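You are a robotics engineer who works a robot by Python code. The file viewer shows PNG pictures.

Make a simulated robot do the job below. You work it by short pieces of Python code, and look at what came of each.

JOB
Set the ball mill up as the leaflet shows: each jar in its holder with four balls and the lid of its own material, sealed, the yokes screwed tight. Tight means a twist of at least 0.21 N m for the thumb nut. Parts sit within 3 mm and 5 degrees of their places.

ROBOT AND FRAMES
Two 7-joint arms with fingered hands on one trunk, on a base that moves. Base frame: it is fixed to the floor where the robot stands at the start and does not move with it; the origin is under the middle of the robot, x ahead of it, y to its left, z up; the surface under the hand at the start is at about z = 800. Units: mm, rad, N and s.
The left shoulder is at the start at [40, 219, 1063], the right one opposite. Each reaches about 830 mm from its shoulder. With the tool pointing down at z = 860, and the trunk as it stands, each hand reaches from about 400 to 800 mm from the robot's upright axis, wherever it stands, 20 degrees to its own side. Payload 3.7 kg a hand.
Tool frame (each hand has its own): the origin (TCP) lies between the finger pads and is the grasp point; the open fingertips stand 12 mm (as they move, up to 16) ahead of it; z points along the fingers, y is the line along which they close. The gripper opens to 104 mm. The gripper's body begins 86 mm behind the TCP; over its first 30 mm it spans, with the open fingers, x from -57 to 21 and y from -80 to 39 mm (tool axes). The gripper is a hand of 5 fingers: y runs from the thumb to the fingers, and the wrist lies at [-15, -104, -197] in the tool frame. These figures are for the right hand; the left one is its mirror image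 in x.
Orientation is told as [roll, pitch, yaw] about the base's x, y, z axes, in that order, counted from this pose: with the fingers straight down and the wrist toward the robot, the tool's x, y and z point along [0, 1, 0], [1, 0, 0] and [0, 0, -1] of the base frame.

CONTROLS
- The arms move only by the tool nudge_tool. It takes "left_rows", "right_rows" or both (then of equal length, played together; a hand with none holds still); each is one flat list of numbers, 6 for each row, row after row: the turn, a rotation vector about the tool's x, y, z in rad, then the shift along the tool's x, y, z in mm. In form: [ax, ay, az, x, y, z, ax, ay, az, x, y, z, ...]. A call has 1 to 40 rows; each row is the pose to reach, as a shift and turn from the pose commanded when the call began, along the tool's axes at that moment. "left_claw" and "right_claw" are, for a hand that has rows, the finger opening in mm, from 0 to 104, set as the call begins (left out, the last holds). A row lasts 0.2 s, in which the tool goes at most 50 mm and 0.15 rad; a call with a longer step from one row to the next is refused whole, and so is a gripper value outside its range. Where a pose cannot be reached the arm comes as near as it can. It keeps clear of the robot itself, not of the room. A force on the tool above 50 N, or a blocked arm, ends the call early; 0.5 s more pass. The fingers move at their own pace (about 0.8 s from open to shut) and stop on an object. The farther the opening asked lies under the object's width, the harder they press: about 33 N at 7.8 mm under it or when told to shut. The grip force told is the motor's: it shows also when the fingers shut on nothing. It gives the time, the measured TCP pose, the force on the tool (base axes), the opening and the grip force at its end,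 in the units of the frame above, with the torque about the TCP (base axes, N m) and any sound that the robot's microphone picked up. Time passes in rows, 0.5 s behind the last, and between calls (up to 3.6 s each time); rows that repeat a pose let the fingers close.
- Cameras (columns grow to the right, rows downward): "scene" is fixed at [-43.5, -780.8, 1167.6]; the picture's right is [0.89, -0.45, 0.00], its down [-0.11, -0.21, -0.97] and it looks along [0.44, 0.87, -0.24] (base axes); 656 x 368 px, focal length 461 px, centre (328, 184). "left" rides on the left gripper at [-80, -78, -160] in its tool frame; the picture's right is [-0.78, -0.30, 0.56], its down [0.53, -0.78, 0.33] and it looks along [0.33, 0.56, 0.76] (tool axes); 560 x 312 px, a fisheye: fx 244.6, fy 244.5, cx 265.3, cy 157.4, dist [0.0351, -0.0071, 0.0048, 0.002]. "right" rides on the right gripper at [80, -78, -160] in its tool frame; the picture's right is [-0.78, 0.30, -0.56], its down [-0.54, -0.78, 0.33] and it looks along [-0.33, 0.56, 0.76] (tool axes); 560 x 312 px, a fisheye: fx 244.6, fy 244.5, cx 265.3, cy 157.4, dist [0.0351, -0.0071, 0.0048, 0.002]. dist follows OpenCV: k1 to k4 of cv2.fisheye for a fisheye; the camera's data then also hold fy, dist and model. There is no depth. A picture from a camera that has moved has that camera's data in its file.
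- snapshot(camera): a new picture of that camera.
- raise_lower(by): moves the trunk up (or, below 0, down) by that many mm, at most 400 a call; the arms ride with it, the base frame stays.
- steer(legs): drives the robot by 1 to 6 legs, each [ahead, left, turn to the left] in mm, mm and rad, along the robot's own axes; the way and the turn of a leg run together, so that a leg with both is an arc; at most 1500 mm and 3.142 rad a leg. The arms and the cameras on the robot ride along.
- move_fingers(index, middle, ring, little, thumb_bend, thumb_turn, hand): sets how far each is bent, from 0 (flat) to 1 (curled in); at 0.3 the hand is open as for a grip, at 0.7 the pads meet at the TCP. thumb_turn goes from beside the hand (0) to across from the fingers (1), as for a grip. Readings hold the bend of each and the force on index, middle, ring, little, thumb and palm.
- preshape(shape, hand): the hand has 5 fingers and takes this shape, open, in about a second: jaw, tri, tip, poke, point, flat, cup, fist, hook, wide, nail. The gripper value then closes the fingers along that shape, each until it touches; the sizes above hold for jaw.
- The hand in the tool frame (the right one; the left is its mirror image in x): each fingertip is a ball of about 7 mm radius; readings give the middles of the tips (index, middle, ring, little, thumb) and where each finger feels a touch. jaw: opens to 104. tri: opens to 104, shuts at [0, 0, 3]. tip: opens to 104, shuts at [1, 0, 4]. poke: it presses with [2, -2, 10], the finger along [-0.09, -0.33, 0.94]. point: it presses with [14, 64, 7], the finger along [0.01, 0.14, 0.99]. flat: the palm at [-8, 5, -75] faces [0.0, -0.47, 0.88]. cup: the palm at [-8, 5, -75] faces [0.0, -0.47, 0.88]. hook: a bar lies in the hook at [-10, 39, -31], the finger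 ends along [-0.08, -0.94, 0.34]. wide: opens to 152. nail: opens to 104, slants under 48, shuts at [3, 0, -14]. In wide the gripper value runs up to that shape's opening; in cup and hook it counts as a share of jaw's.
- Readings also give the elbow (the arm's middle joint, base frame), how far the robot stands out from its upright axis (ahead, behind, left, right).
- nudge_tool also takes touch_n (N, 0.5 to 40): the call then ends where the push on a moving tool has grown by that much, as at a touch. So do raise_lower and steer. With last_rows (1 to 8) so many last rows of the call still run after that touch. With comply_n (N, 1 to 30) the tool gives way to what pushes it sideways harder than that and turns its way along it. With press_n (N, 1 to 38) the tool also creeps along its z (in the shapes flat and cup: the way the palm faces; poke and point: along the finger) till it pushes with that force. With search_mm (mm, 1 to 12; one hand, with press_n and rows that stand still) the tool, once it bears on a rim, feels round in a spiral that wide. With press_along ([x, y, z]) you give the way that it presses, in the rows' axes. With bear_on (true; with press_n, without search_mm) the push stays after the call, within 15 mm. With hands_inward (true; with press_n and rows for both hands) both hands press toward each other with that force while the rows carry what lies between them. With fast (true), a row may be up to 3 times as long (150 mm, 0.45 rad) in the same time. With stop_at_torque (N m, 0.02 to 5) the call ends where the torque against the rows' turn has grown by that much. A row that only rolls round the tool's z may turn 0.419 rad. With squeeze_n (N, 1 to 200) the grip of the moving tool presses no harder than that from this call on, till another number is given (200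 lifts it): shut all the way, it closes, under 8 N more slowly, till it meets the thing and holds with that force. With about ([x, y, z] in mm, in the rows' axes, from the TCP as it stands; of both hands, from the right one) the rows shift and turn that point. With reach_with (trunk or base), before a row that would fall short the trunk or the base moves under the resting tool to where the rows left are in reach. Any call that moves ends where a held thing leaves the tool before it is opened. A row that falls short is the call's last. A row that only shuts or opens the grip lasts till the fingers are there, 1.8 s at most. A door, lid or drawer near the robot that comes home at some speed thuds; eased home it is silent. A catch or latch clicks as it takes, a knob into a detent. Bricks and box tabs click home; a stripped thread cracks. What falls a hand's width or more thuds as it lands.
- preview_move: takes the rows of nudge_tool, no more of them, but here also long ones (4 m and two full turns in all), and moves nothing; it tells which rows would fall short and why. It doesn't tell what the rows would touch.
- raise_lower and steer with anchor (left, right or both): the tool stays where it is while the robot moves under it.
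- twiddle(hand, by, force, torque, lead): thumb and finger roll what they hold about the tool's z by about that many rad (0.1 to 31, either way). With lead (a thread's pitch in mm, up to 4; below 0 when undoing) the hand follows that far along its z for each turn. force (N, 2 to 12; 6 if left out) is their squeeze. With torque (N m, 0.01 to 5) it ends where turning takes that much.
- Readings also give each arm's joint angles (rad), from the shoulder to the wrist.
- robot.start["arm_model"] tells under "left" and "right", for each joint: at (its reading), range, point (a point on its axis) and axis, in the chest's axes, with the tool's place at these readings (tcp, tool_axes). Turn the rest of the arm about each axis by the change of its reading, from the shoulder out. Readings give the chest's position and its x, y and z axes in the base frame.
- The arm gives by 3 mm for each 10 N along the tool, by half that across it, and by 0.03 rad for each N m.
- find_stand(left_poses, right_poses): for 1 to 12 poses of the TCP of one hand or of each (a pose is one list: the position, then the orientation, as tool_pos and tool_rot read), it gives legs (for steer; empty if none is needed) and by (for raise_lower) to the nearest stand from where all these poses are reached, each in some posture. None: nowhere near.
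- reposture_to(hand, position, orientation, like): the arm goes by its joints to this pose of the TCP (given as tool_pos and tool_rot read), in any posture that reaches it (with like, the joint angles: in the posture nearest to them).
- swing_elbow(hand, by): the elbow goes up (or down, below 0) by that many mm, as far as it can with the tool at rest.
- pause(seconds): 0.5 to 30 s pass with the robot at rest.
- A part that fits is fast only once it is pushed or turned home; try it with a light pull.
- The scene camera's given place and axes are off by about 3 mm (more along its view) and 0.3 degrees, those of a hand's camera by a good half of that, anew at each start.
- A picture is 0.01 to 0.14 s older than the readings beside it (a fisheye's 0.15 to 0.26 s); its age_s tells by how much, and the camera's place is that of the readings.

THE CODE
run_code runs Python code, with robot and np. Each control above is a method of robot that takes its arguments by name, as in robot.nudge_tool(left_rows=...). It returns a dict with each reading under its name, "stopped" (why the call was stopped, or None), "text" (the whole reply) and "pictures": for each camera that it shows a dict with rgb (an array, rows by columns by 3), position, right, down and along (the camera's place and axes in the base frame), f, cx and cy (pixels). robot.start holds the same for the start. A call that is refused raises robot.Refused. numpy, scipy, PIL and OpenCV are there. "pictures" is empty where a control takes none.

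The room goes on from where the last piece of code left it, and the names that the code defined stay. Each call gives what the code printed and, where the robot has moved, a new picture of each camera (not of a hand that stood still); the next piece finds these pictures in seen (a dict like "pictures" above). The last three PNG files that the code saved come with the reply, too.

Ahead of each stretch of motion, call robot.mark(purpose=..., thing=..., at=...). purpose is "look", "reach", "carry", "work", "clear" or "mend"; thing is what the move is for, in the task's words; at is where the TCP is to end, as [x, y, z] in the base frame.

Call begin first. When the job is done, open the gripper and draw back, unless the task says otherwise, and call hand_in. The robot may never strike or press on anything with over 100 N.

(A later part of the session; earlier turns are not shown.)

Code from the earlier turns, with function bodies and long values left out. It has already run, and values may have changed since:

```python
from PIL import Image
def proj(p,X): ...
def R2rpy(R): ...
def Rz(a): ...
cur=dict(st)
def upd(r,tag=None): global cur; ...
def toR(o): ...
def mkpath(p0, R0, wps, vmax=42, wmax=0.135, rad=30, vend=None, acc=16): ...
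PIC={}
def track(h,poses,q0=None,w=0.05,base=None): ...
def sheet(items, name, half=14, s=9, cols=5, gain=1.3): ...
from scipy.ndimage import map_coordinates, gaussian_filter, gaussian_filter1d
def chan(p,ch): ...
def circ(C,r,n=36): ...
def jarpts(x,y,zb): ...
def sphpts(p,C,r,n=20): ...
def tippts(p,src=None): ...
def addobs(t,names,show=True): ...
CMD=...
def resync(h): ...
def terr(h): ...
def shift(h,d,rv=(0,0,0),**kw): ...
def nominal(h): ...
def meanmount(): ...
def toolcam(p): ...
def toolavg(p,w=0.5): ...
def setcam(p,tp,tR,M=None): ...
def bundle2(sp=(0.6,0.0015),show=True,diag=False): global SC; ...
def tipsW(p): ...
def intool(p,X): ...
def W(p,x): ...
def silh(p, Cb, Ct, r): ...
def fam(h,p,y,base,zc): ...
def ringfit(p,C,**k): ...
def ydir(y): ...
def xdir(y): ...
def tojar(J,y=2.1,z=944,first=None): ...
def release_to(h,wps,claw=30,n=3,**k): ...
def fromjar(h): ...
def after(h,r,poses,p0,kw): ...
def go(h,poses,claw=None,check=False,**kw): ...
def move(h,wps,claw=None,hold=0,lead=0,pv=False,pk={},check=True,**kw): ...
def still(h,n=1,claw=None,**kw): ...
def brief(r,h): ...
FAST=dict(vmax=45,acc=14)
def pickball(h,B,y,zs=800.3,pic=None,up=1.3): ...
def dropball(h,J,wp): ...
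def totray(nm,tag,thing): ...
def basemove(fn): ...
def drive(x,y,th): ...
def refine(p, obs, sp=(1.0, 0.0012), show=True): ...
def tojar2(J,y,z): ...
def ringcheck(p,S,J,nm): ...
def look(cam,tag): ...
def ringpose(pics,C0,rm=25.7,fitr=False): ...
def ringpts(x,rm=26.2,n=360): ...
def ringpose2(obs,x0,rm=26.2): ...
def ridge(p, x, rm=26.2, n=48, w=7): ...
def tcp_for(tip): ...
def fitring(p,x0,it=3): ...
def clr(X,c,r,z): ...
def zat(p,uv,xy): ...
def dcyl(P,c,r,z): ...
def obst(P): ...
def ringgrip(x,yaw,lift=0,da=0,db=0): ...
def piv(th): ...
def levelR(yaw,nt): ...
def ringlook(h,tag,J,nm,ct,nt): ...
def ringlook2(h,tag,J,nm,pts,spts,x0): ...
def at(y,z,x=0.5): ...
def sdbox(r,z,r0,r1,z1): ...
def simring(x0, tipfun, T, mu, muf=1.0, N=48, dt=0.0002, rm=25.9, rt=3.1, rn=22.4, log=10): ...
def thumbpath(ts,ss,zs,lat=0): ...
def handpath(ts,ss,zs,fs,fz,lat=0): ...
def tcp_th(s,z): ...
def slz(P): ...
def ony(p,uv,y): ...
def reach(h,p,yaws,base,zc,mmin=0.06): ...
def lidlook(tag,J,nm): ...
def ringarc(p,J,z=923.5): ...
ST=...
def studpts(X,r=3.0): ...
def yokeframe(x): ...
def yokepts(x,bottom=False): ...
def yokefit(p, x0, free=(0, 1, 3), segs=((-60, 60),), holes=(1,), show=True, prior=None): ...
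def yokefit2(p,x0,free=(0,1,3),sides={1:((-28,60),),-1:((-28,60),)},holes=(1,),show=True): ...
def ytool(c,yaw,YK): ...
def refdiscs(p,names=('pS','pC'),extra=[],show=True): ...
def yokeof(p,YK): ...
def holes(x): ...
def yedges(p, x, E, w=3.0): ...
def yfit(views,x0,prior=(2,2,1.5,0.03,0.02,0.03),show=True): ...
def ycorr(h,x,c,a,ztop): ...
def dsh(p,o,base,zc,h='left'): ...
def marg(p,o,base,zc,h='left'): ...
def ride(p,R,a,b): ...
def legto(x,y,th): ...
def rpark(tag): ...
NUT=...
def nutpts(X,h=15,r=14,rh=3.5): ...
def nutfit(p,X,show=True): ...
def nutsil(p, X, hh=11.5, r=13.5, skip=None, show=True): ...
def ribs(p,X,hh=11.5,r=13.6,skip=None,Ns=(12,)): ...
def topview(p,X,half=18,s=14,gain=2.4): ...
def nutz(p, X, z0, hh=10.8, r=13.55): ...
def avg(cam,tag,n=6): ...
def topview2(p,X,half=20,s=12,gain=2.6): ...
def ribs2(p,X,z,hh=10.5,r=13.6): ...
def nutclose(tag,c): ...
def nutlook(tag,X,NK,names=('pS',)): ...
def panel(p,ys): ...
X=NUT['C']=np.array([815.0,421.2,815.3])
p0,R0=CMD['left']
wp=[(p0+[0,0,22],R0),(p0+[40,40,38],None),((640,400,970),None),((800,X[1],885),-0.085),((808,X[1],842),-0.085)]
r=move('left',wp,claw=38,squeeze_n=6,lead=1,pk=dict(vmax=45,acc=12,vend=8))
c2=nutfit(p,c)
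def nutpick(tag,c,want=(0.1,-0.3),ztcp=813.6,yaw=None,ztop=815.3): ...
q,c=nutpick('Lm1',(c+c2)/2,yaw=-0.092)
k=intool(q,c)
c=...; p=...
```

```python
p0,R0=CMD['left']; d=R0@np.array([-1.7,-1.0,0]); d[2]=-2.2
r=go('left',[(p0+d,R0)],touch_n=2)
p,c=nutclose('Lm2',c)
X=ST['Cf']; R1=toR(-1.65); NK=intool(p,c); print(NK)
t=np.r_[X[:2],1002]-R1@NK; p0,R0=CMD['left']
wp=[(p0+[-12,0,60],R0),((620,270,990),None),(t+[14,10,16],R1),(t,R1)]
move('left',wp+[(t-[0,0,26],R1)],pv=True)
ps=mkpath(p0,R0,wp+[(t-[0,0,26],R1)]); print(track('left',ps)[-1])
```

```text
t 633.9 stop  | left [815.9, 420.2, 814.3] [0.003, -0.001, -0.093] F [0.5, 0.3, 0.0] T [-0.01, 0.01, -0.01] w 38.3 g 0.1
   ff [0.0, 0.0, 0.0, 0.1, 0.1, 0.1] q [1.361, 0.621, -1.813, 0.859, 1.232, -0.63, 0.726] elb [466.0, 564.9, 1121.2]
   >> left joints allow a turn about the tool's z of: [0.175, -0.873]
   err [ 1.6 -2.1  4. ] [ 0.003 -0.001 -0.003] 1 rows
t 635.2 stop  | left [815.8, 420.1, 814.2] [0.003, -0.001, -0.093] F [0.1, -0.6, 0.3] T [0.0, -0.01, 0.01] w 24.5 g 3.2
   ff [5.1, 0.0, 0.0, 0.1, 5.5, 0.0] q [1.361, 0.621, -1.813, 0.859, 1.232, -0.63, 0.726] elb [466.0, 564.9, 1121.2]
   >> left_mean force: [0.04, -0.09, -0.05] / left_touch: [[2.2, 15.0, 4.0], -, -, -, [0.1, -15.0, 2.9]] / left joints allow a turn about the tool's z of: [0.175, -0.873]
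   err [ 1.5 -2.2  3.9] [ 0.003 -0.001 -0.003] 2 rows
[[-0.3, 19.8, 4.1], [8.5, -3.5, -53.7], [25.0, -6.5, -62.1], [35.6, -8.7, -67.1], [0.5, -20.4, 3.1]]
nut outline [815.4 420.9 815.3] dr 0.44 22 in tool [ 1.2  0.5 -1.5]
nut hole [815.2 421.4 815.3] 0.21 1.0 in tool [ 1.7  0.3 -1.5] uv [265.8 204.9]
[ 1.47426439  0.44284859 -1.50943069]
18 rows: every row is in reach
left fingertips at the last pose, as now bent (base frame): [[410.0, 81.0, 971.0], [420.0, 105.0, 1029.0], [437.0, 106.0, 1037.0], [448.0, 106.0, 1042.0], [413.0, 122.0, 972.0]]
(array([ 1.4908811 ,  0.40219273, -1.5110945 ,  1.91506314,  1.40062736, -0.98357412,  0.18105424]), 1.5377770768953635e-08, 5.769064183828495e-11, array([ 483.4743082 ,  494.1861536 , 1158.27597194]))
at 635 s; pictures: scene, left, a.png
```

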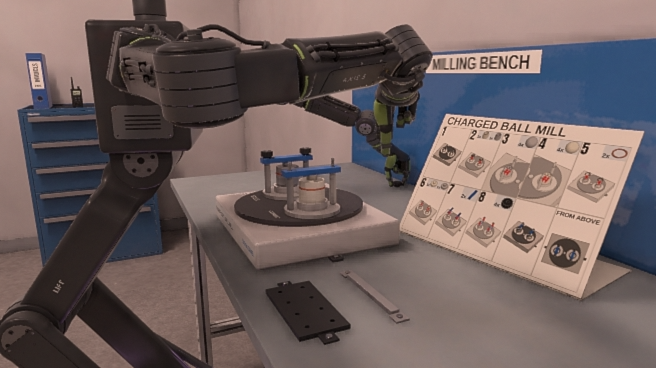

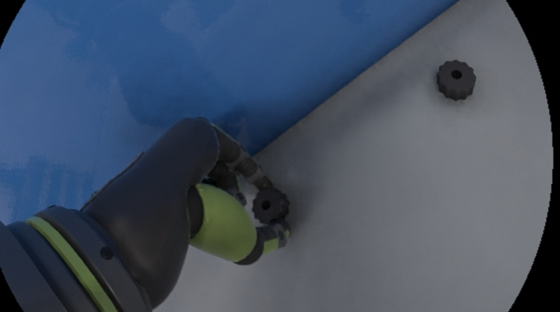

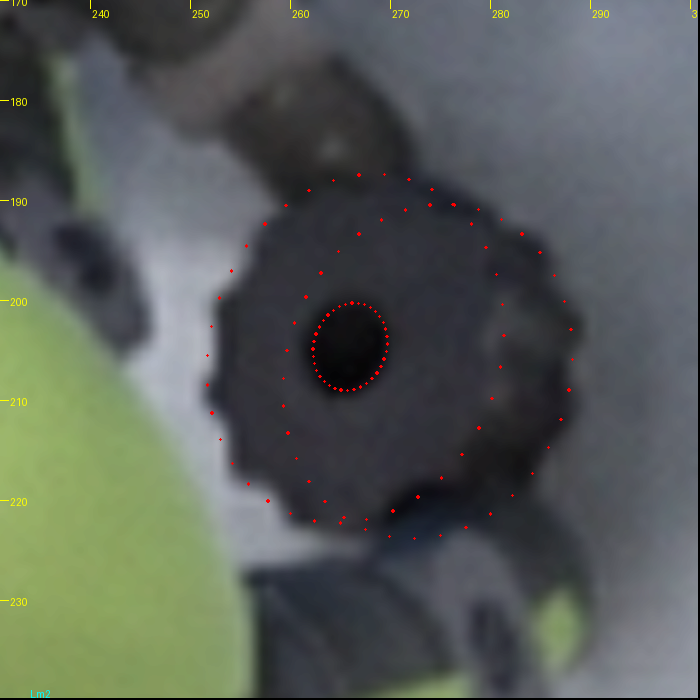

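```python
robot.mark(purpose='carry',thing='third thumb nut',at=[X[0],X[1],980])
r=move('left',wp,pk=dict(vmax=42,acc=10,vend=7))
NK=np.array([1.0,0.2,-2.2])
p,c=nutlook('Ln1',X,NK,names=('pC',)); cs=nutsil(p,c,hh=10.5,skip=lambda e:abs(e[1])>0.6)
def scenecheck(S,c,X):
    uv=proj(S,c-[0,0,8]); print(uv,proj(S,np.r_[X[:2],c[2]-8]),proj(S,X)); g=S['rgb'].astype(int)[...,0]; u,v=np.round(uv).astype(int); print('   ',np.arange(u-8,u+9)); [print(k,g[k,u-8:u+9]) for k in range(v-3,v+8)]
scenecheck(PIC['SLn1'],c,X)
```

```text
t 640.3 stop  | left [413.0, 103.2, 1001.0] [0.0, -0.002, -1.654] F [-0.5, -0.4, -0.1] T [-0.01, -0.03, 0.02] w 22.2 g 2.6
   ff [3.4, 0.0, 0.1, 0.0, 3.7, 0.0] q [1.719, 0.405, -1.676, 1.92, 1.567, -0.84, 0.188] elb [479.2, 497.1, 1225.3]
   >> left_touch: [[1.9, 16.4, 3.9], -, -, -, [1.1, -14.5, 2.8]] / left joints allow a turn about the tool's z of: [2.967, -2.967]
   err [-0.1  1.3  0.5] [-0.002  0.    -0.004] 19 rows
refined [ 412.1  102.7 1000.9] d [-1.1 -0.3  0. ] [-0.0001  0.0002  0.    ] res [[0.0, -0.0]]
park shift 6 [ 0.38  0.27 -0.61 -0.68  0.93  0.58]
nut hole [ 413.2  102.2 1003.1] 0.38 1.0 in tool [ 1.2  0.4 -2.2] uv [265.8 204.3]
[ 413.1  102.4 1003.1] [414.5 101.3 980.5]
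nut outline [ 412.9  102.5 1003.1] dr 0.41 22 in tool [ 0.8  0.1 -2.2]
[331.51066401 151.24691006] [332.20504474 151.258335  ] [332.23165374 157.879221  ]
    [324 325 326 327 328 329 330 331 332 333 334 335 336 337 338 339 340]
148 [126  56  49  53  49  44  40  42  55  45  66  53  49  49  49  66 111]
149 [144  65  40  46  44  42  38  37  61  66  64  48  47  50  69 130 164]
150 [160  73  37  45  38  40  31  32  52  71  64  61  68  66  85 159 173]
151 [171  94  40  42  37  35  32  29  51  83  79  71  66  60  89 170 170]
152 [171 140  62  36  35  36  31  30  58  86  79  67  65  59  88 168 169]
153 [168 143  90  70  49  34  32  33  54  82  78  69  63  63 111 166 167]
154 [165 168 172 160  96  37  25  29  35  47  61  60  46  63 139 167 165]
155 [163 167 173 169 112  71  67  61  59  62  65  45  39  82 153 166 163]
156 [164 165 165 167 167 158 159 148 142 146 142  93  88 137 166 163 162]
157 [164 165 164 166 167 168 174 168 159 170 175 171 168 166 165 161 162]
158 [164 164 163 164 164 167 166 106  87 102 157 170 168 164 162 161 161]
at 640 s; pictures: scene, left, a.png
```

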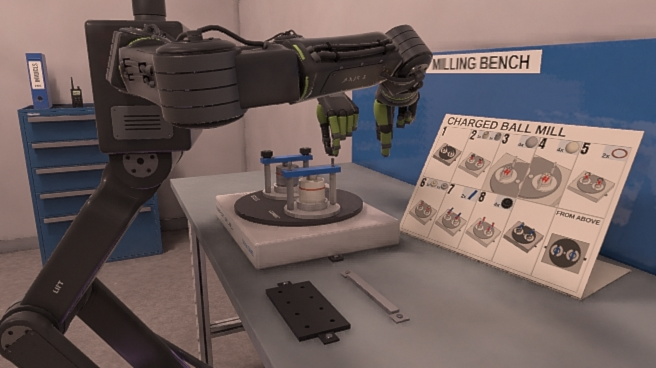

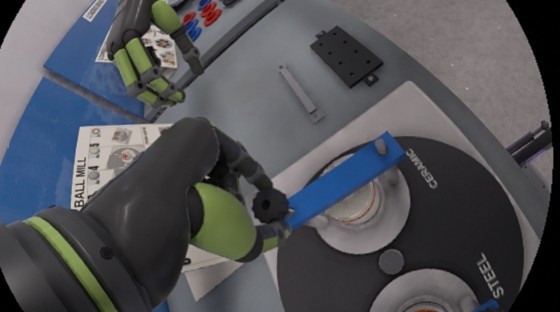

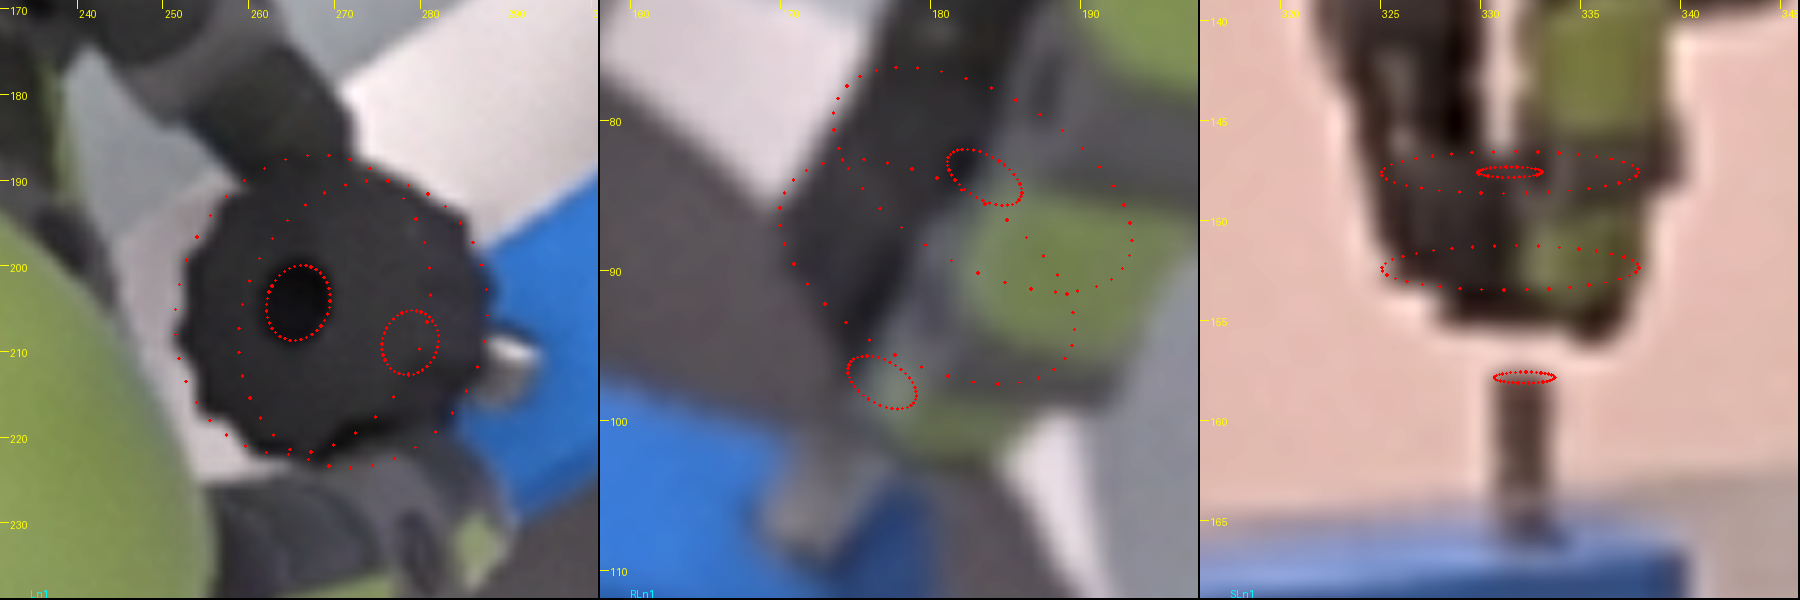

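```python
p0,R0=CMD['left']; d=np.array([1.2,-0.9,0])
r=go('left',[(p0+d+[0,0,-z],R0) for z in (2,4,5.2)],claw=12,squeeze_n=6)
p=refdiscs(look('left','Ln2'),names=('pC',)); c=p['ep']+p['eR']@NK; c2=nutfit(p,c); cs=nutsil(p,c2,hh=10.5,skip=lambda e:abs(e[1])>0.6)
p0,R0=CMD['left']; d=np.r_[X[:2]-(c2[:2]+cs[:2])/2,0]; print(d)
if np.linalg.norm(d)<2:
    r=go('left',[(p0+0.8*d+[0,0,-z],R0) for z in (0.7,2,3.2,4.6,6.5,9,11.5,13.5,15,16.5,18,19.5)],touch_n=2.5)
p,c=nutlook('Ln3',X,NK,names=('pC',))
```

```text
t 641.1 stop  | left [413.0, 99.9, 996.6] [0.0, -0.002, -1.654] F [0.3, -0.3, -0.6] T [0.0, -0.03, 0.01] w 22.2 g 3.1
   ff [3.3, 0.0, 0.1, 0.0, 3.7, 0.0] q [1.73, 0.398, -1.7, 1.915, 1.571, -0.819, 0.188] elb [479.1, 496.8, 1222.3]
   >> left_touch: [[2.4, 16.4, 4.4], -, -, -, [1.1, -13.6, 3.1]] / left joints allow a turn about the tool's z of: [2.967, -2.793]
   err [-1.3 -1.1  1.3] [-0.002  0.    -0.004] 3 rows
refined [413.4 100.8 995.5] d [-0.1 -0.3  0.1] [-0.  0.  0.] res [[-0.0, -0.0]]
nut hole [414.7 100.3 997.7] 0.47 0.9583333333333334 in tool [ 1.3  0.3 -2.2] uv [265.7 204.5]
nut outline [414.1 100.6 997.7] dr 0.44 22 in tool [ 0.8  0.1 -2.2]
[0.09944823 0.8099037  0.        ]
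t 643.8 stop stopped in row 11 (left hand): the force on the tool changed by as muc | left [412.9, 101.7, 982.0] [0.0, -0.002, -1.654] F [-1.2, -0.4, -0.1] T [0.0, -0.03, -0.03] w 24.1 g 4.2
   ff [5.0, 0.0, 0.0, 0.1, 4.6, 0.0] q [1.703, 0.4, -1.716, 1.916, 1.536, -0.801, 0.194] elb [478.2, 495.2, 1217.2]
   >> left_touch: [[1.8, 15.2, 4.2], -, -, -, [0.9, -14.8, 3.1]] / left joints allow a turn about the tool's z of: [2.967, -2.793]
   err [-1.4  0.1  6.2] [-0.002  0.    -0.004] 12 rows
refined [413.1 102.4 982. ] d [ 0.5  0.3 -0.1] [ 0.0001 -0.0001 -0.    ] res [[-0.0, 0.0]]
park shift 5 [-0.13  0.25  2.   -4.87  1.   -1.17]
nut hole [415.1 101.6 984.2] 0.25 0.9444444444444444 in tool [ 2.   0.7 -2.2] uv [264.9 204.5]
[414.1 102.2 984.2] [414.5 101.3 980.5]
at 644 s; pictures: scene, left, a.png
```

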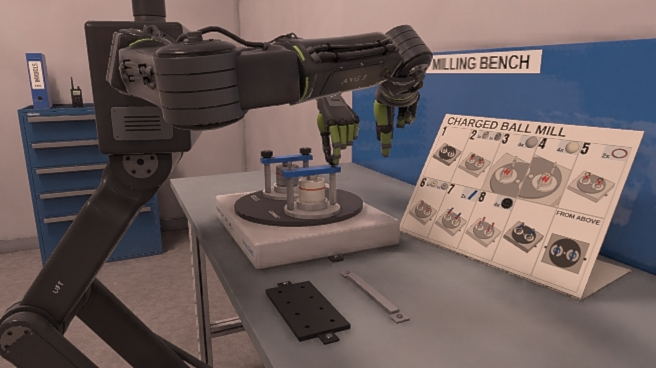

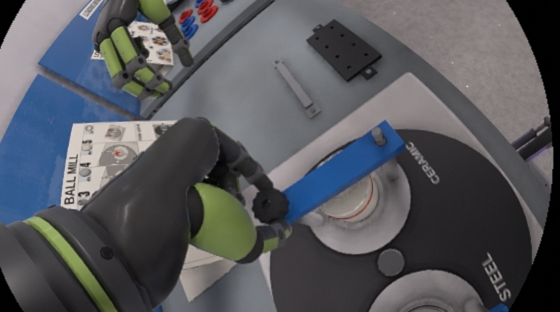

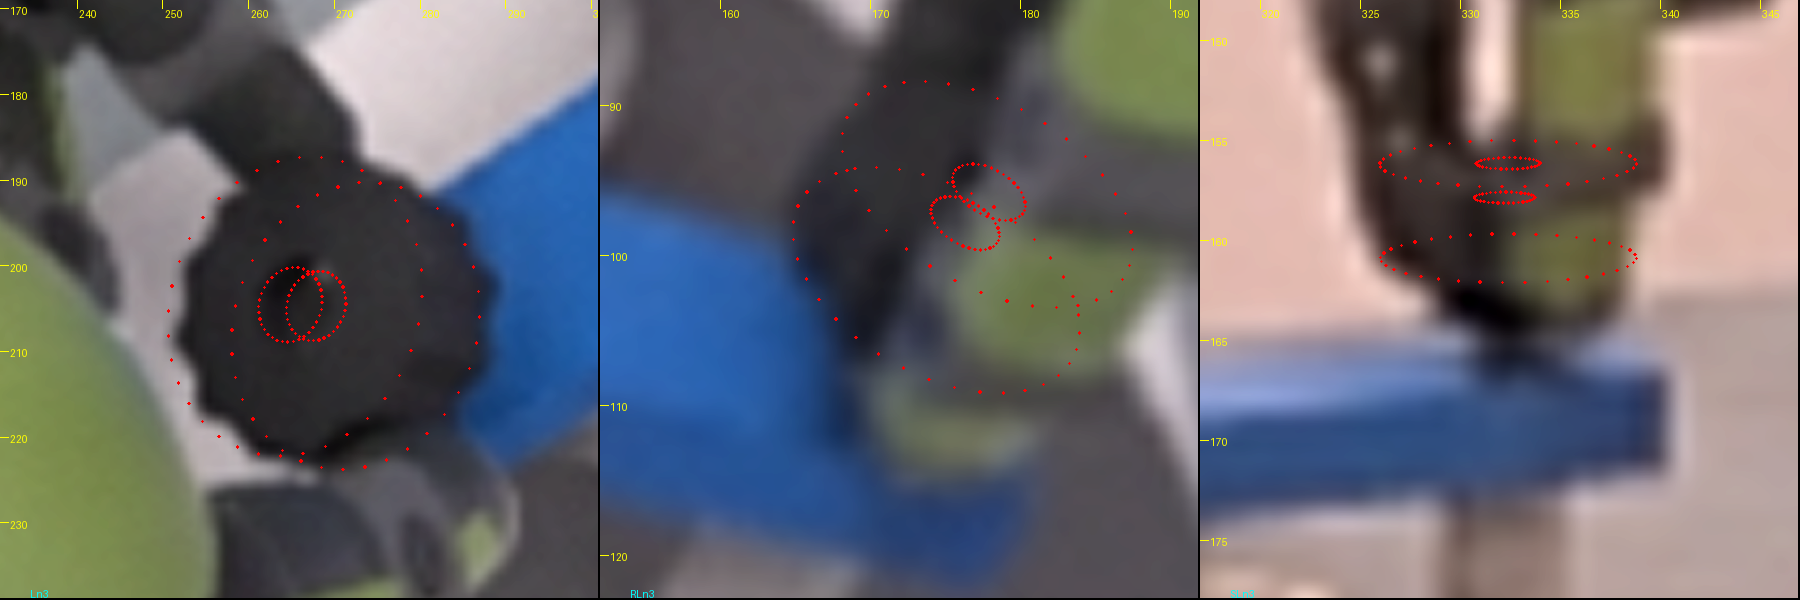

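```python
robot.mark(purpose='work',thing='third thumb nut',at=[X[0],X[1],976])
p0,R0=CMD['left']
r=go('left',[(p0+[0.2,-0.6,0],R0)]*4,press_n=3)
r=upd(robot.twiddle(hand='left',by=22,force=7,torque=0.07,lead=1.6)); brief(r,'left'); print(r['stopped']); resync('left')
p,c=nutlook('Ln4',X,NK,names=('pC',)); print(nutz(p,X,978),intool(p,X).round(1))
```

```text
t 645.1 stop  | left [412.9, 101.8, 981.5] [0.0, -0.004, -1.654] F [-1.0, 1.1, 3.8] T [-0.03, -0.02, 0.02] w 23.5 g 6.2
   ff [6.3, 0.0, 0.1, 0.1, 6.4, 0.0] q [1.702, 0.4, -1.716, 1.916, 1.534, -0.799, 0.192] elb [480.6, 493.7, 1216.3]
   >> left_mean force: [-0.62, -0.04, 2.45] / left_touch: [[1.4, 15.1, 4.8], -, -, -, [0.8, -14.7, 2.5]] / left joints allow a turn about the tool's z of: [2.967, -2.793]
   err [-1.6  0.8 -0.5] [-0.004  0.    -0.004] 4 rows
t 698.5 stop the twist at the wrist rose to the torque asked for | left [413.2, 101.7, 976.1] [0.0, -0.002, -1.654] F [-0.1, 0.1, -0.3] T [0.0, -0.01, 0.02] w 23.0 g 0.2
   ff [0.1, 0.0, 0.1, 0.0, 0.1, 0.0] q [1.693, 0.398, -1.723, 1.916, 1.518, -0.794, 0.197] elb [482.7, 495.1, 1213.4]
   >> fingers rolled: 18.204 / strokes: 27
the twist at the wrist rose to the torque asked for
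refined [412.9 102.  975.7] d [-0.3  0.4 -0.1] [ 0.0001  0.     -0.    ] res [[0.0, 0.0]]
park shift 6 [-0.56  0.06  1.14 -2.07 -0.59 -0.41]
nut hole [413.4 105.1 977.9] 0.2 0.5833333333333334 in tool [ 0.2 -3.2 -2.2] uv [268.1 207.8]
[413.9 101.7 977.9] [414.5 101.3 980.5]
(977.39, [(24, 0.92), (19, -1.54)]) [ 1.6  0.6 -4.8]
at 699 s; pictures: scene, left, a.png
```

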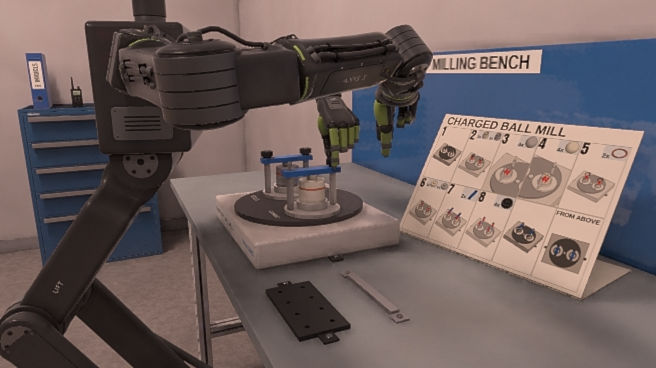

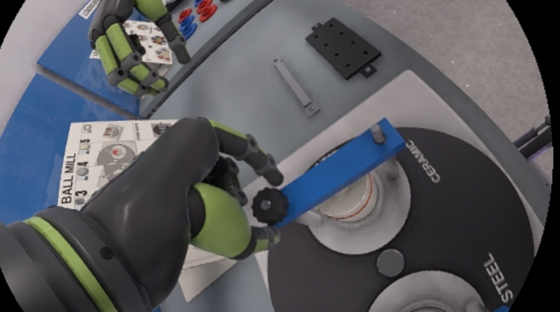

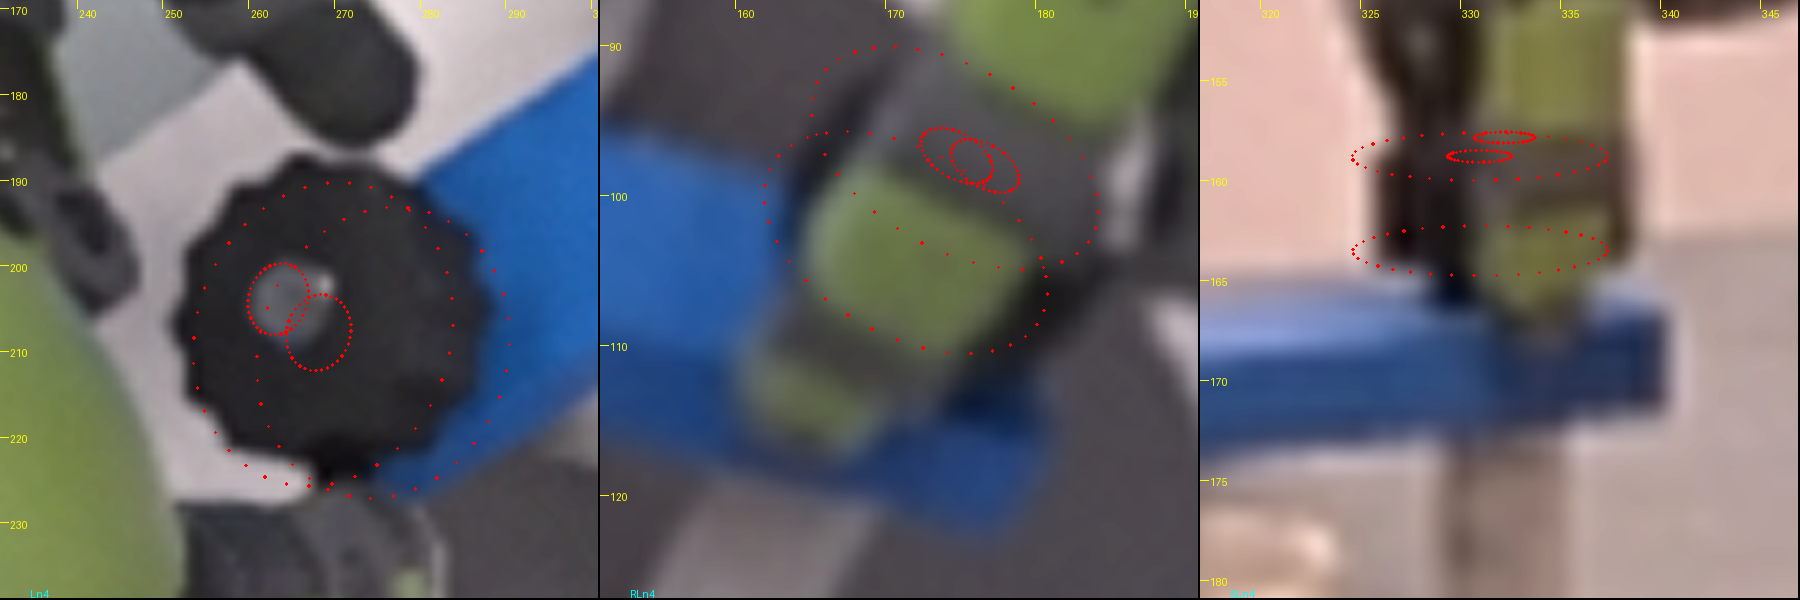

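```python
X=NUT['B']=np.array([801.8,247.8,815.3])
for t in ('Lm1','Lm2'):
    c=nutsil(PIC[t],X,hh=10.5,show=False); print(c.round(1),ribs(PIC[t],c,hh=10.5))
p0,R0=CMD['left']
for yw in (-0.068,-0.59):
    wp=[(p0+[0,0,22],R0),(p0+[40,25,36],None),((650,215,970),None),((790,X[1],885),yw),((797,X[1],842),yw)]
    move('left',wp+[((X[0]+2,X[1],810),yw)],pv=True,pk=FAST)
print(cur['chest position'])
```

```text
[800.4 247.8 815.3] [(12, 0.57, 0.19)]
[802.  248.2 815.3] [(12, 0.57, 0.195)]
17 rows: every row is in reach
left fingertips at the last pose, as now bent (base frame): [[827.0, 244.0, 808.0], [801.0, 257.0, 859.0], [799.0, 274.0, 868.0], [799.0, 286.0, 874.0], [782.0, 254.0, 808.0]]
15 rows: every row is in reach
left fingertips at the last pose, as now bent (base frame): [[822.0, 233.0, 808.0], [806.0, 257.0, 860.0], [812.0, 273.0, 868.0], [818.0, 283.0, 874.0], [788.0, 264.0, 808.0]]
[65.9, 279.7, 1179.2]
at 699 s; pictures: scene
```

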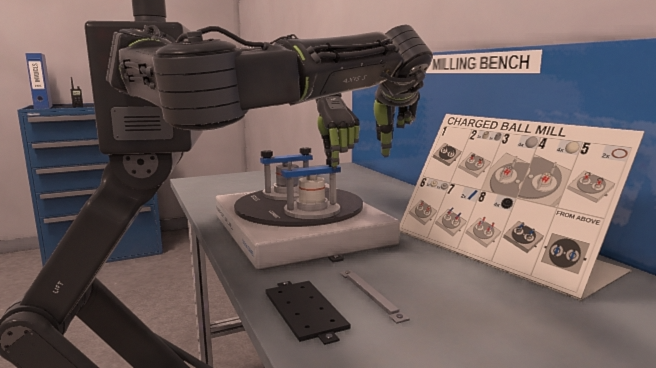

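```python
p0,R0=CMD['left']; X=NUT['B'].copy(); yw=-0.068
wp=[(p0+[0,0,22],R0),(p0+[40,25,36],None),((650,215,970),None),((790,248,885),yw),((797,248,842),yw)]
robot.mark(purpose='reach',thing='thumb nut',at=[801.8,248,813.6])
r=move('left',wp,claw=38,squeeze_n=6,lead=1)
p=look('left','nB1'); c=nutsil(p,X,hh=10.5,skip=lambda e:e[1]<-0.7); c2=nutfit(p,c); print(ribs(p,c,hh=10.5))
sheet([('nB1',c,'',nutpts(c,10.8),35)],'a.png',half=35,s=10,gain=2.0)
```

```text
t 702.6 stop  | left [797.1, 250.7, 843.4] [0.001, -0.002, -0.069] F [-0.9, -1.7, -0.1] T [-0.01, 0.01, 0.0] w 37.0 g 0.0
   ff [0.1, 0.1, 0.0, 0.1, 0.0, 0.1] q [1.436, 0.271, -1.861, 0.761, 1.147, -0.815, 1.014] elb [477.1, 454.8, 1132.2]
   >> left joints allow a turn about the tool's z of: [0.524, -0.524]
   err [0.1 2.7 1.4] [ 0.001 -0.002 -0.001] 17 rows
nut outline [801.8 246.5 815.3] dr 0.53 42 in tool [-3.8  4.9 28.2]
nut hole [802.2 247.1 815.3] 0.2 1.0 in tool [-3.1  5.3 28.2] uv [286.9 203.4]
[(12, 0.58, 0.193)]
at 703 s; pictures: scene, left, a.png
```

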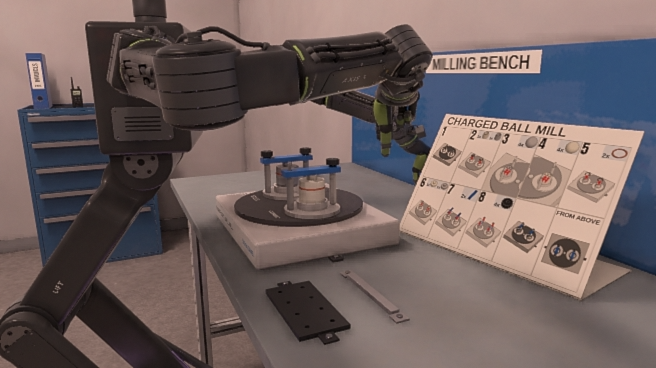

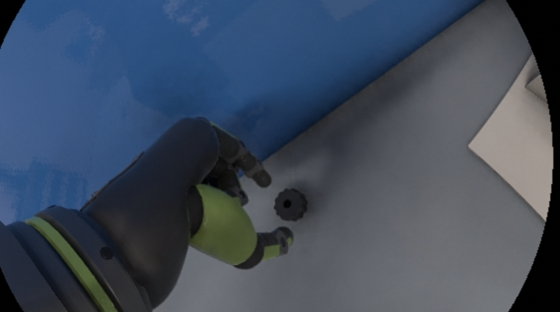

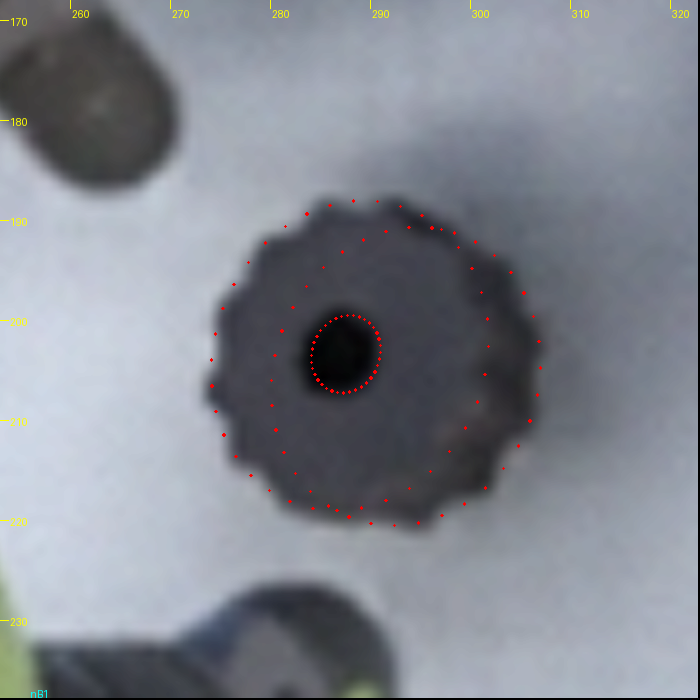

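```python
q,c=nutpick('nB1',(c+c2)/2,yaw=-0.068); print(intool(q,c).round(1), cur['left_fingertips'])
sheet([('nB1b',c,'',nutpts(c,10.8),35)],'a.png',half=35,s=10,gain=2.0)
```

```text
move [  5.3  -3.9 -29.9]
t 705.1 stop  | left [803.9, 245.1, 813.8] [0.001, -0.004, -0.069] F [0.8, 0.7, -0.5] T [0.0, 0.01, -0.01] w 37.0 g 0.2
   ff [0.0, 0.1, 0.1, 0.0, 0.0, 0.1] q [1.36, 0.187, -1.833, 0.579, 1.166, -0.752, 0.93] elb [472.7, 427.5, 1106.8]
   >> left joints allow a turn about the tool's z of: [0.349, -0.349]
   err [1.6 1.  1.7] [ 0.001 -0.004 -0.001] 8 rows
nut outline [802.7 247.5 815.3] dr 0.49 24 in tool [ 2.3 -1.2 -1.4]
nut hole [802.7 247.8 815.3] 0.22 1.0 in tool [ 2.6 -1.2 -1.4] uv [265.5 207.1]
[ 2.5 -1.2 -1.4] [[-0.3, 24.2, 4.0], [7.6, -4.0, -47.7], [24.2, -6.5, -55.2], [37.6, -8.1, -62.4], [-0.1, -27.1, 3.4]]
at 705 s; pictures: scene, left, a.png
```

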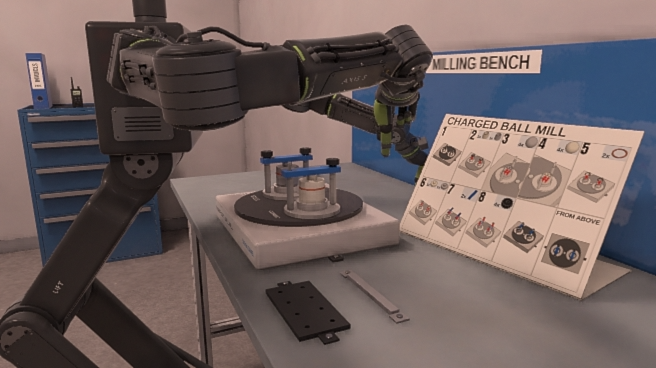

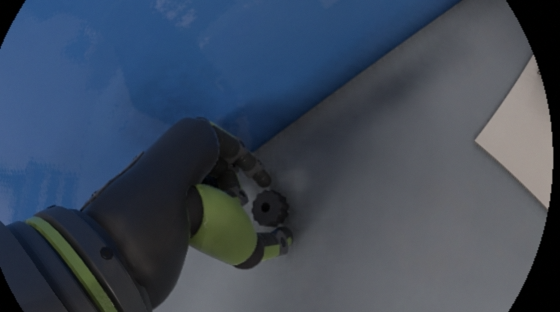

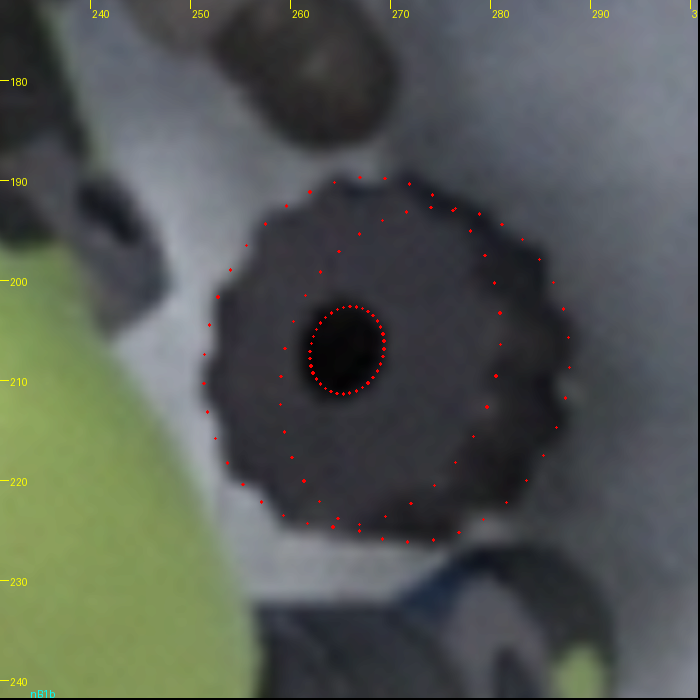

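```python
p0,R0=CMD['left']; d=intool(q,c)-np.array([0,-0.3,-1.9]); r=go('left',[(p0+R0@d,R0)],touch_n=2.5)
q=look('left','nB1c'); cc=nutsil(q,c,hh=10.5,skip=lambda e:abs(e[1])>0.6); c2=nutfit(q,c); c=(cc+c2)/2; k=intool(q,c); print(k.round(1))
if abs(k[0])<0.9 and abs(k[1])<1.6: p,c=nutclose('nB2',c); print(intool(p,c).round(1))
```

```text
t 705.8 stop  | left [802.3, 249.2, 812.4] [0.001, -0.004, -0.069] F [-0.9, 0.5, -0.1] T [0.0, -0.01, 0.01] w 37.0 g 0.1
   ff [0.0, 0.0, 0.0, 0.0, 0.0, 0.0] q [1.36, 0.201, -1.836, 0.6, 1.159, -0.752, 0.941] elb [468.0, 434.8, 1109.1]
   >> left joints allow a turn about the tool's z of: [0.349, -0.349]
   err [0.7 2.5 0.8] [ 0.001 -0.004 -0.001] 1 rows
nut outline [801.8 247.6 815.3] dr 0.58 24 in tool [-1.3 -0.6 -2.2]
nut hole [802.6 248.3 815.3] 0.31 1.0 in tool [-0.5  0.1 -2.2] uv [267.6 203.6]
[-0.9 -0.3 -2.2]
at 706 s; pictures: scene, left
```

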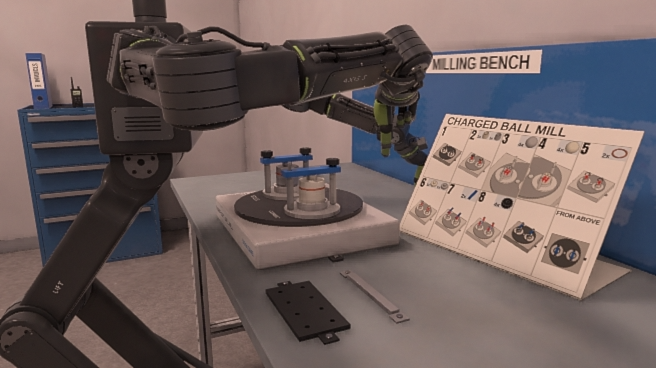

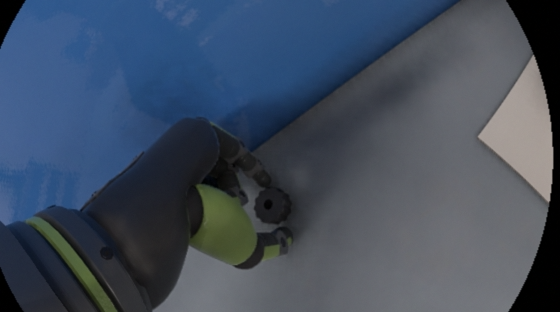

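```python
p,c=nutclose('nB2',c); print(intool(p,c).round(1))
```

```text
t 707.1 stop  | left [802.0, 249.1, 812.1] [0.001, -0.004, -0.069] F [0.1, 0.2, 0.1] T [-0.04, 0.0, 0.0] w 21.9 g 5.9
   ff [6.4, 0.0, 0.1, 0.0, 6.5, 0.1] q [1.36, 0.201, -1.836, 0.602, 1.157, -0.752, 0.942] elb [468.0, 434.8, 1109.1]
   >> left_mean force: [-0.16, -0.01, 0.28] / left_touch: [[-0.1, 14.2, 3.7], -, -, -, [-1.2, -14.5, 3.3]] / left joints allow a turn about the tool's z of: [0.349, -0.349]
   err [0.4 2.4 0.5] [ 0.001 -0.004 -0.001] 2 rows
[[0.1, 17.8, 3.9], [8.4, -3.8, -53.3], [25.1, -7.0, -62.6], [35.0, -7.4, -67.0], [-0.2, -20.0, 2.9]]
nut outline [802.1 248.3 815.3] dr 0.39 24 in tool [-0.5 -0.1 -2.5]
nut hole [802.6 248.7 815.3] 0.3 1.0 in tool [-0.1  0.4 -2.5] uv [266.9 203.6]
[-0.3  0.1 -2.5]
at 707 s; pictures: scene, left, a.png
```

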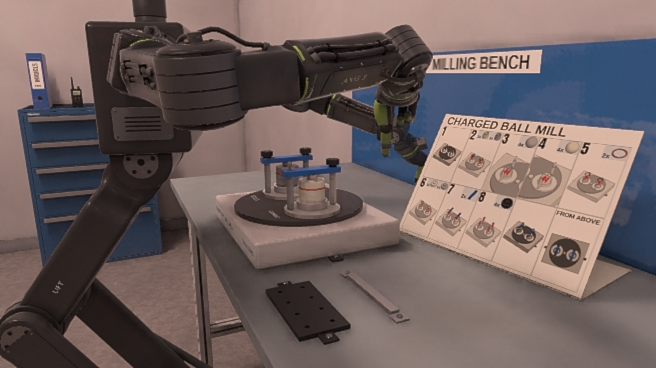

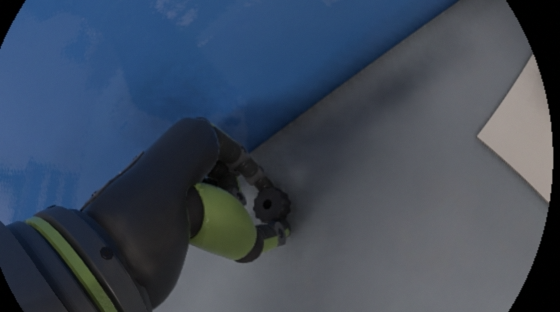

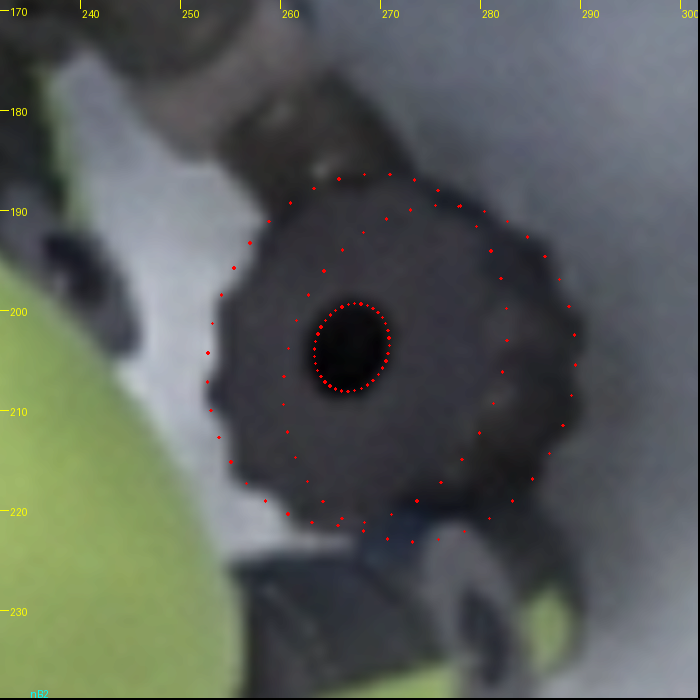

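```python
NK=intool(p,c); X=ST['Cn']; p0,R0=CMD['left']
for yw in (-1.75,-1.9,-2.1):
    R1=toR(yw); t=np.r_[X[:2],1002]-R1@NK
    wp=[(p0+[0,0,10],R0),(p0+[-8,0,45],None),((650,215,975),None),((470,150,1022),None),(t+[30,10,18],yw),(t,yw)]
    move('left',wp,pv=True)
    ps=mkpath(p0,R0,wp); tr=track('left',ps); print(yw,tr[-1][0].round(2),tr[-1][3].round(0),max(o[1] for o in tr).round(1))
```

```text
17 rows: every row is in reach
left fingertips at the last pose, as now bent (base frame): [[312.0, 88.0, 995.0], [323.0, 107.0, 1053.0], [340.0, 108.0, 1061.0], [351.0, 106.0, 1066.0], [318.0, 125.0, 996.0]]
-1.75 [ 1.58  0.32 -1.51  2.15  1.35 -1.02  0.44] [ 484.  465. 1183.] 0.0
17 rows: every row is in reach
left fingertips at the last pose, as now bent (base frame): [[309.0, 89.0, 995.0], [323.0, 106.0, 1053.0], [341.0, 104.0, 1061.0], [351.0, 101.0, 1066.0], [321.0, 125.0, 996.0]]
-1.9 [ 1.56  0.32 -1.49  2.1   1.48 -1.    0.2 ] [ 484.  466. 1176.] 0.0
19 rows: every row is in reach
left fingertips at the last pose, as now bent (base frame): [[306.0, 90.0, 995.0], [323.0, 104.0, 1053.0], [340.0, 99.0, 1061.0], [349.0, 93.0, 1066.0], [325.0, 123.0, 996.0]]
-2.1 [ 1.51  0.3  -1.44  2.02  1.63 -1.05 -0.11] [ 483.  461. 1162.] 0.0
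at 707 s; pictures: scene
```

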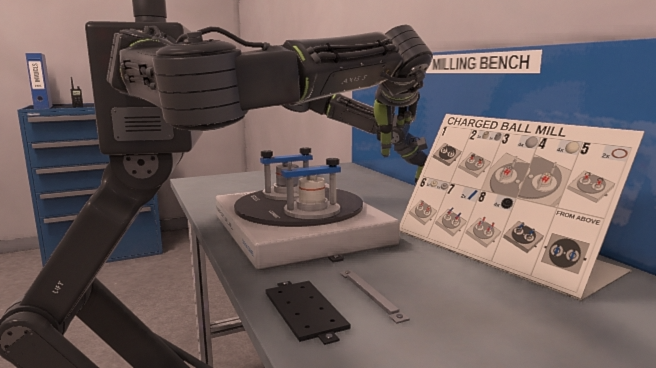

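```python
yw=-1.8; R1=toR(yw); t=np.r_[X[:2],1002]-R1@NK
wp=[(p0+[0,0,10],R0),(p0+[-8,0,45],None),((650,215,975),None),((470,150,1022),None),(t+[30,10,18],yw),(t,yw)]
robot.mark(purpose='carry',thing='thumb nut',at=[float(X[0]),float(X[1]),982.0])
r=move('left',wp); print(r['left_fingertips'])
p,c=nutlook('nB3',X,NK,names=('pC',)); scenecheck(PIC['SnB3'],c,X)
```

```text
t 711.6 stop  | left [314.5, 106.4, 995.4] [0.007, 0.005, -1.798] F [0.3, 0.5, -1.0] T [-0.03, 0.0, -0.01] w 20.9 g 6.3
   ff [6.1, 0.0, 0.0, 0.0, 6.1, 0.0] q [1.747, 0.314, -1.682, 2.135, 1.438, -0.829, 0.401] elb [477.1, 466.6, 1233.2]
   >> left_touch: [[2.0, 14.3, 3.9], -, -, -, [1.5, -14.1, 3.4]] / left joints allow a turn about the tool's z of: [3.316, -2.443]
   err [-0.3  0.8 -4.1] [ 0.003 -0.008  0.002] 17 rows
[[-0.1, 19.1, 4.0], [7.3, -1.9, -60.1], [24.5, -5.3, -66.3], [36.4, -5.7, -70.8], [2.0, -18.9, 2.6]]
refined [313.6 107.5 995.5] d [-1.6  0.4 -0.7] [0.0001 0.0003 0.    ] res [[0.0, -0.0]]
park shift 6 [ 0.2   0.08  0.14 -0.95  0.46  0.52]
nut hole [313.9 106.6 998. ] 0.26 1.0 in tool [ 0.6  0.8 -2.5] uv [266.  203.5]
[313.2 107.4 998. ] [314.5 105.5 980.5]
[288.38528051 157.25544692] [288.8410137 157.314309 ] [288.96011635 161.77471197]
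    [280 281 282 283 284 285 286 287 288 289 290 291 292 293 294 295 296]
154 [153 154  79  28  33  35  45  55  54  54  52  48  48  50  41  53 126]
155 [146 147  85  33  29  26  31  58  51  49  47  49  59  70  38  34  83]
156 [122 125  74  30  29  23  27  60  61  65  71  70  73  81  32  30  65]
157 [113 117  68  27  28  22  30  66  69  71  71  69  71  81  31  21  38]
158 [50 53 33 19 26 21 28 63 69 72 70 70 72 81 32 21 32]
159 [33 34 36 27 30 20 23 57 70 74 74 70 72 74 36 30 33]
160 [36 34 35 37 40 25 11 33 51 66 69 59 52 53 49 50 55]
161 [ 43  41  36  36  38  29  10  13  33  49  49  45  60  92 109 112 126]
162 [ 86  87  59  41  36  38  35  34  36  43  45  57 119 154 153 153 154]
163 [150 146  96  51  42  48  51  51  46  54  53  71 148 156 150 149 154]
164 [138 132  87  51  49  52  53  55  60  57  58  55 107 117 119 130 142]
at 712 s; pictures: scene, left, a.png
```

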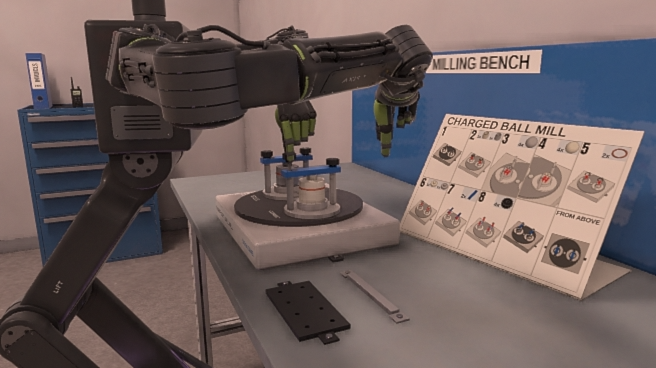

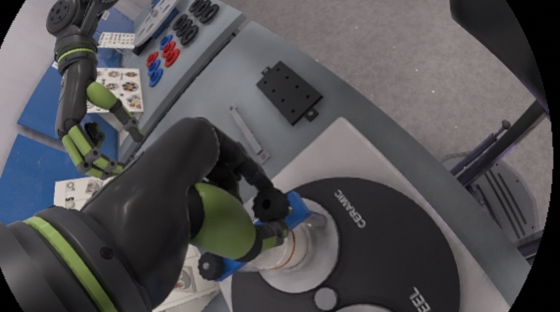

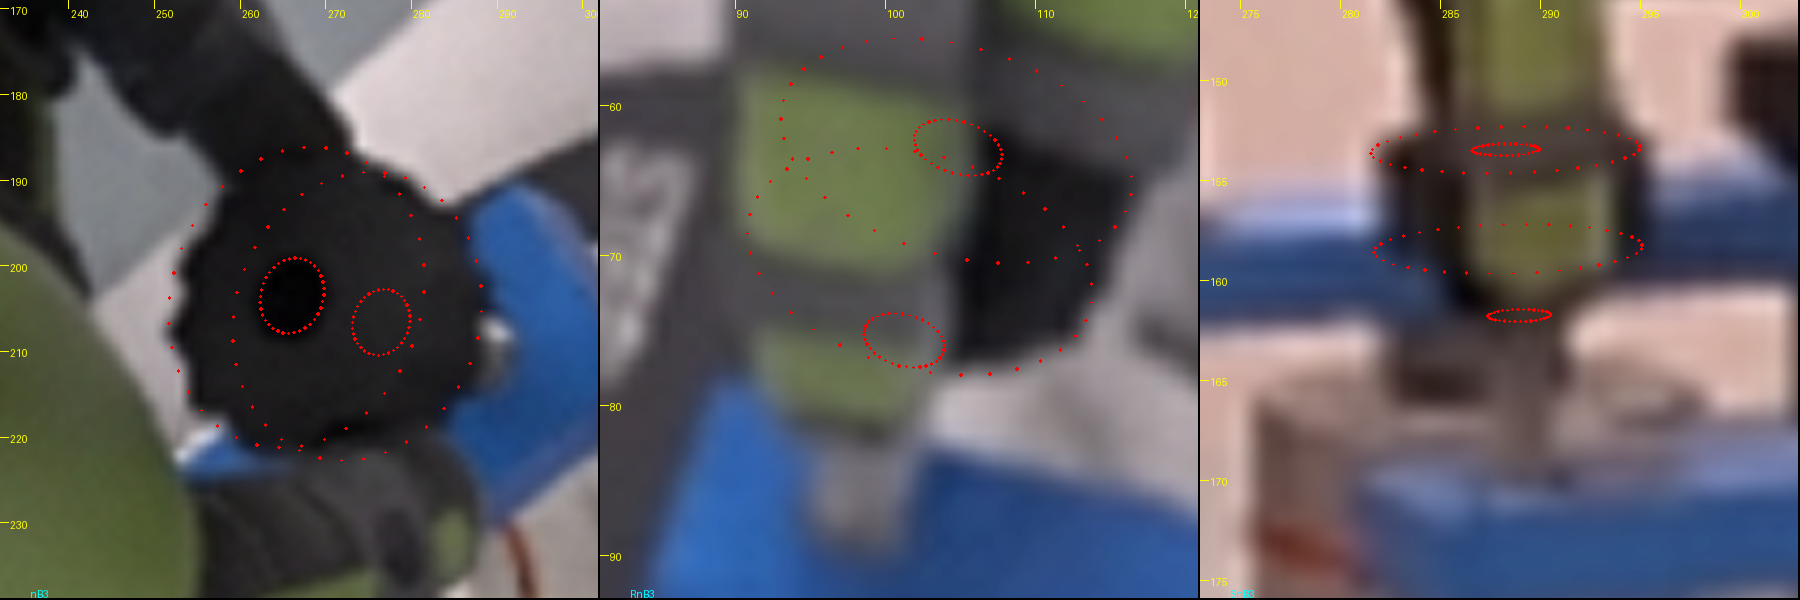

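```python
p0,R0=CMD['left']; d=np.r_[X[:2]-c[:2],0]; print(d)
r=go('left',[(p0+d+[0,0,z],R0) for z in (0,-1.5,-3.5,-6,-8.5,-11,-13.5,-16,-18)],touch_n=2.5); print(r['left_fingertips'])
p,c=nutlook('nB4',X,NK,names=('pC',))
```

```text
[ 0.58278762 -1.09045229  0.        ]
t 714.3 stop stopped in row 9 (left hand): the force on the tool changed by as much | left [315.0, 106.9, 981.5] [0.005, 0.005, -1.798] F [-1.3, 0.3, -0.1] T [-0.03, 0.03, 0.04] w 21.6 g 6.1
   ff [6.7, 0.1, 0.0, 0.0, 6.4, 0.0] q [1.716, 0.307, -1.707, 2.129, 1.389, -0.815, 0.414] elb [478.4, 465.7, 1222.1]
   >> left_touch: [[1.0, 13.3, 4.0], -, -, -, [-0.6, -14.1, 3.5]] / left joints allow a turn about the tool's z of: [3.316, -2.443]
   err [-0.4  2.4 -0. ] [ 0.004 -0.006  0.002] 9 rows
[[-0.1, 19.1, 4.0], [7.3, -1.9, -60.1], [24.5, -5.3, -66.3], [36.4, -5.7, -70.8], [-0.1, -19.6, 3.7]]
refined [314.8 106.  981. ] d [-0.4 -0.1 -0.1] [-0.      0.0001 -0.    ] res [[0.0, -0.0]]
park shift 5 [-0.18 -0.31 -0.12  0.15 -1.31  1.32]
nut hole [314.1 105.3 983.5] 0.49 1.0 in tool [-0.5  0.8 -2.5] uv [267.1 202.9]
[314.5 105.9 983.5] [314.5 105.5 980.5]
at 714 s; pictures: scene, left, a.png
```

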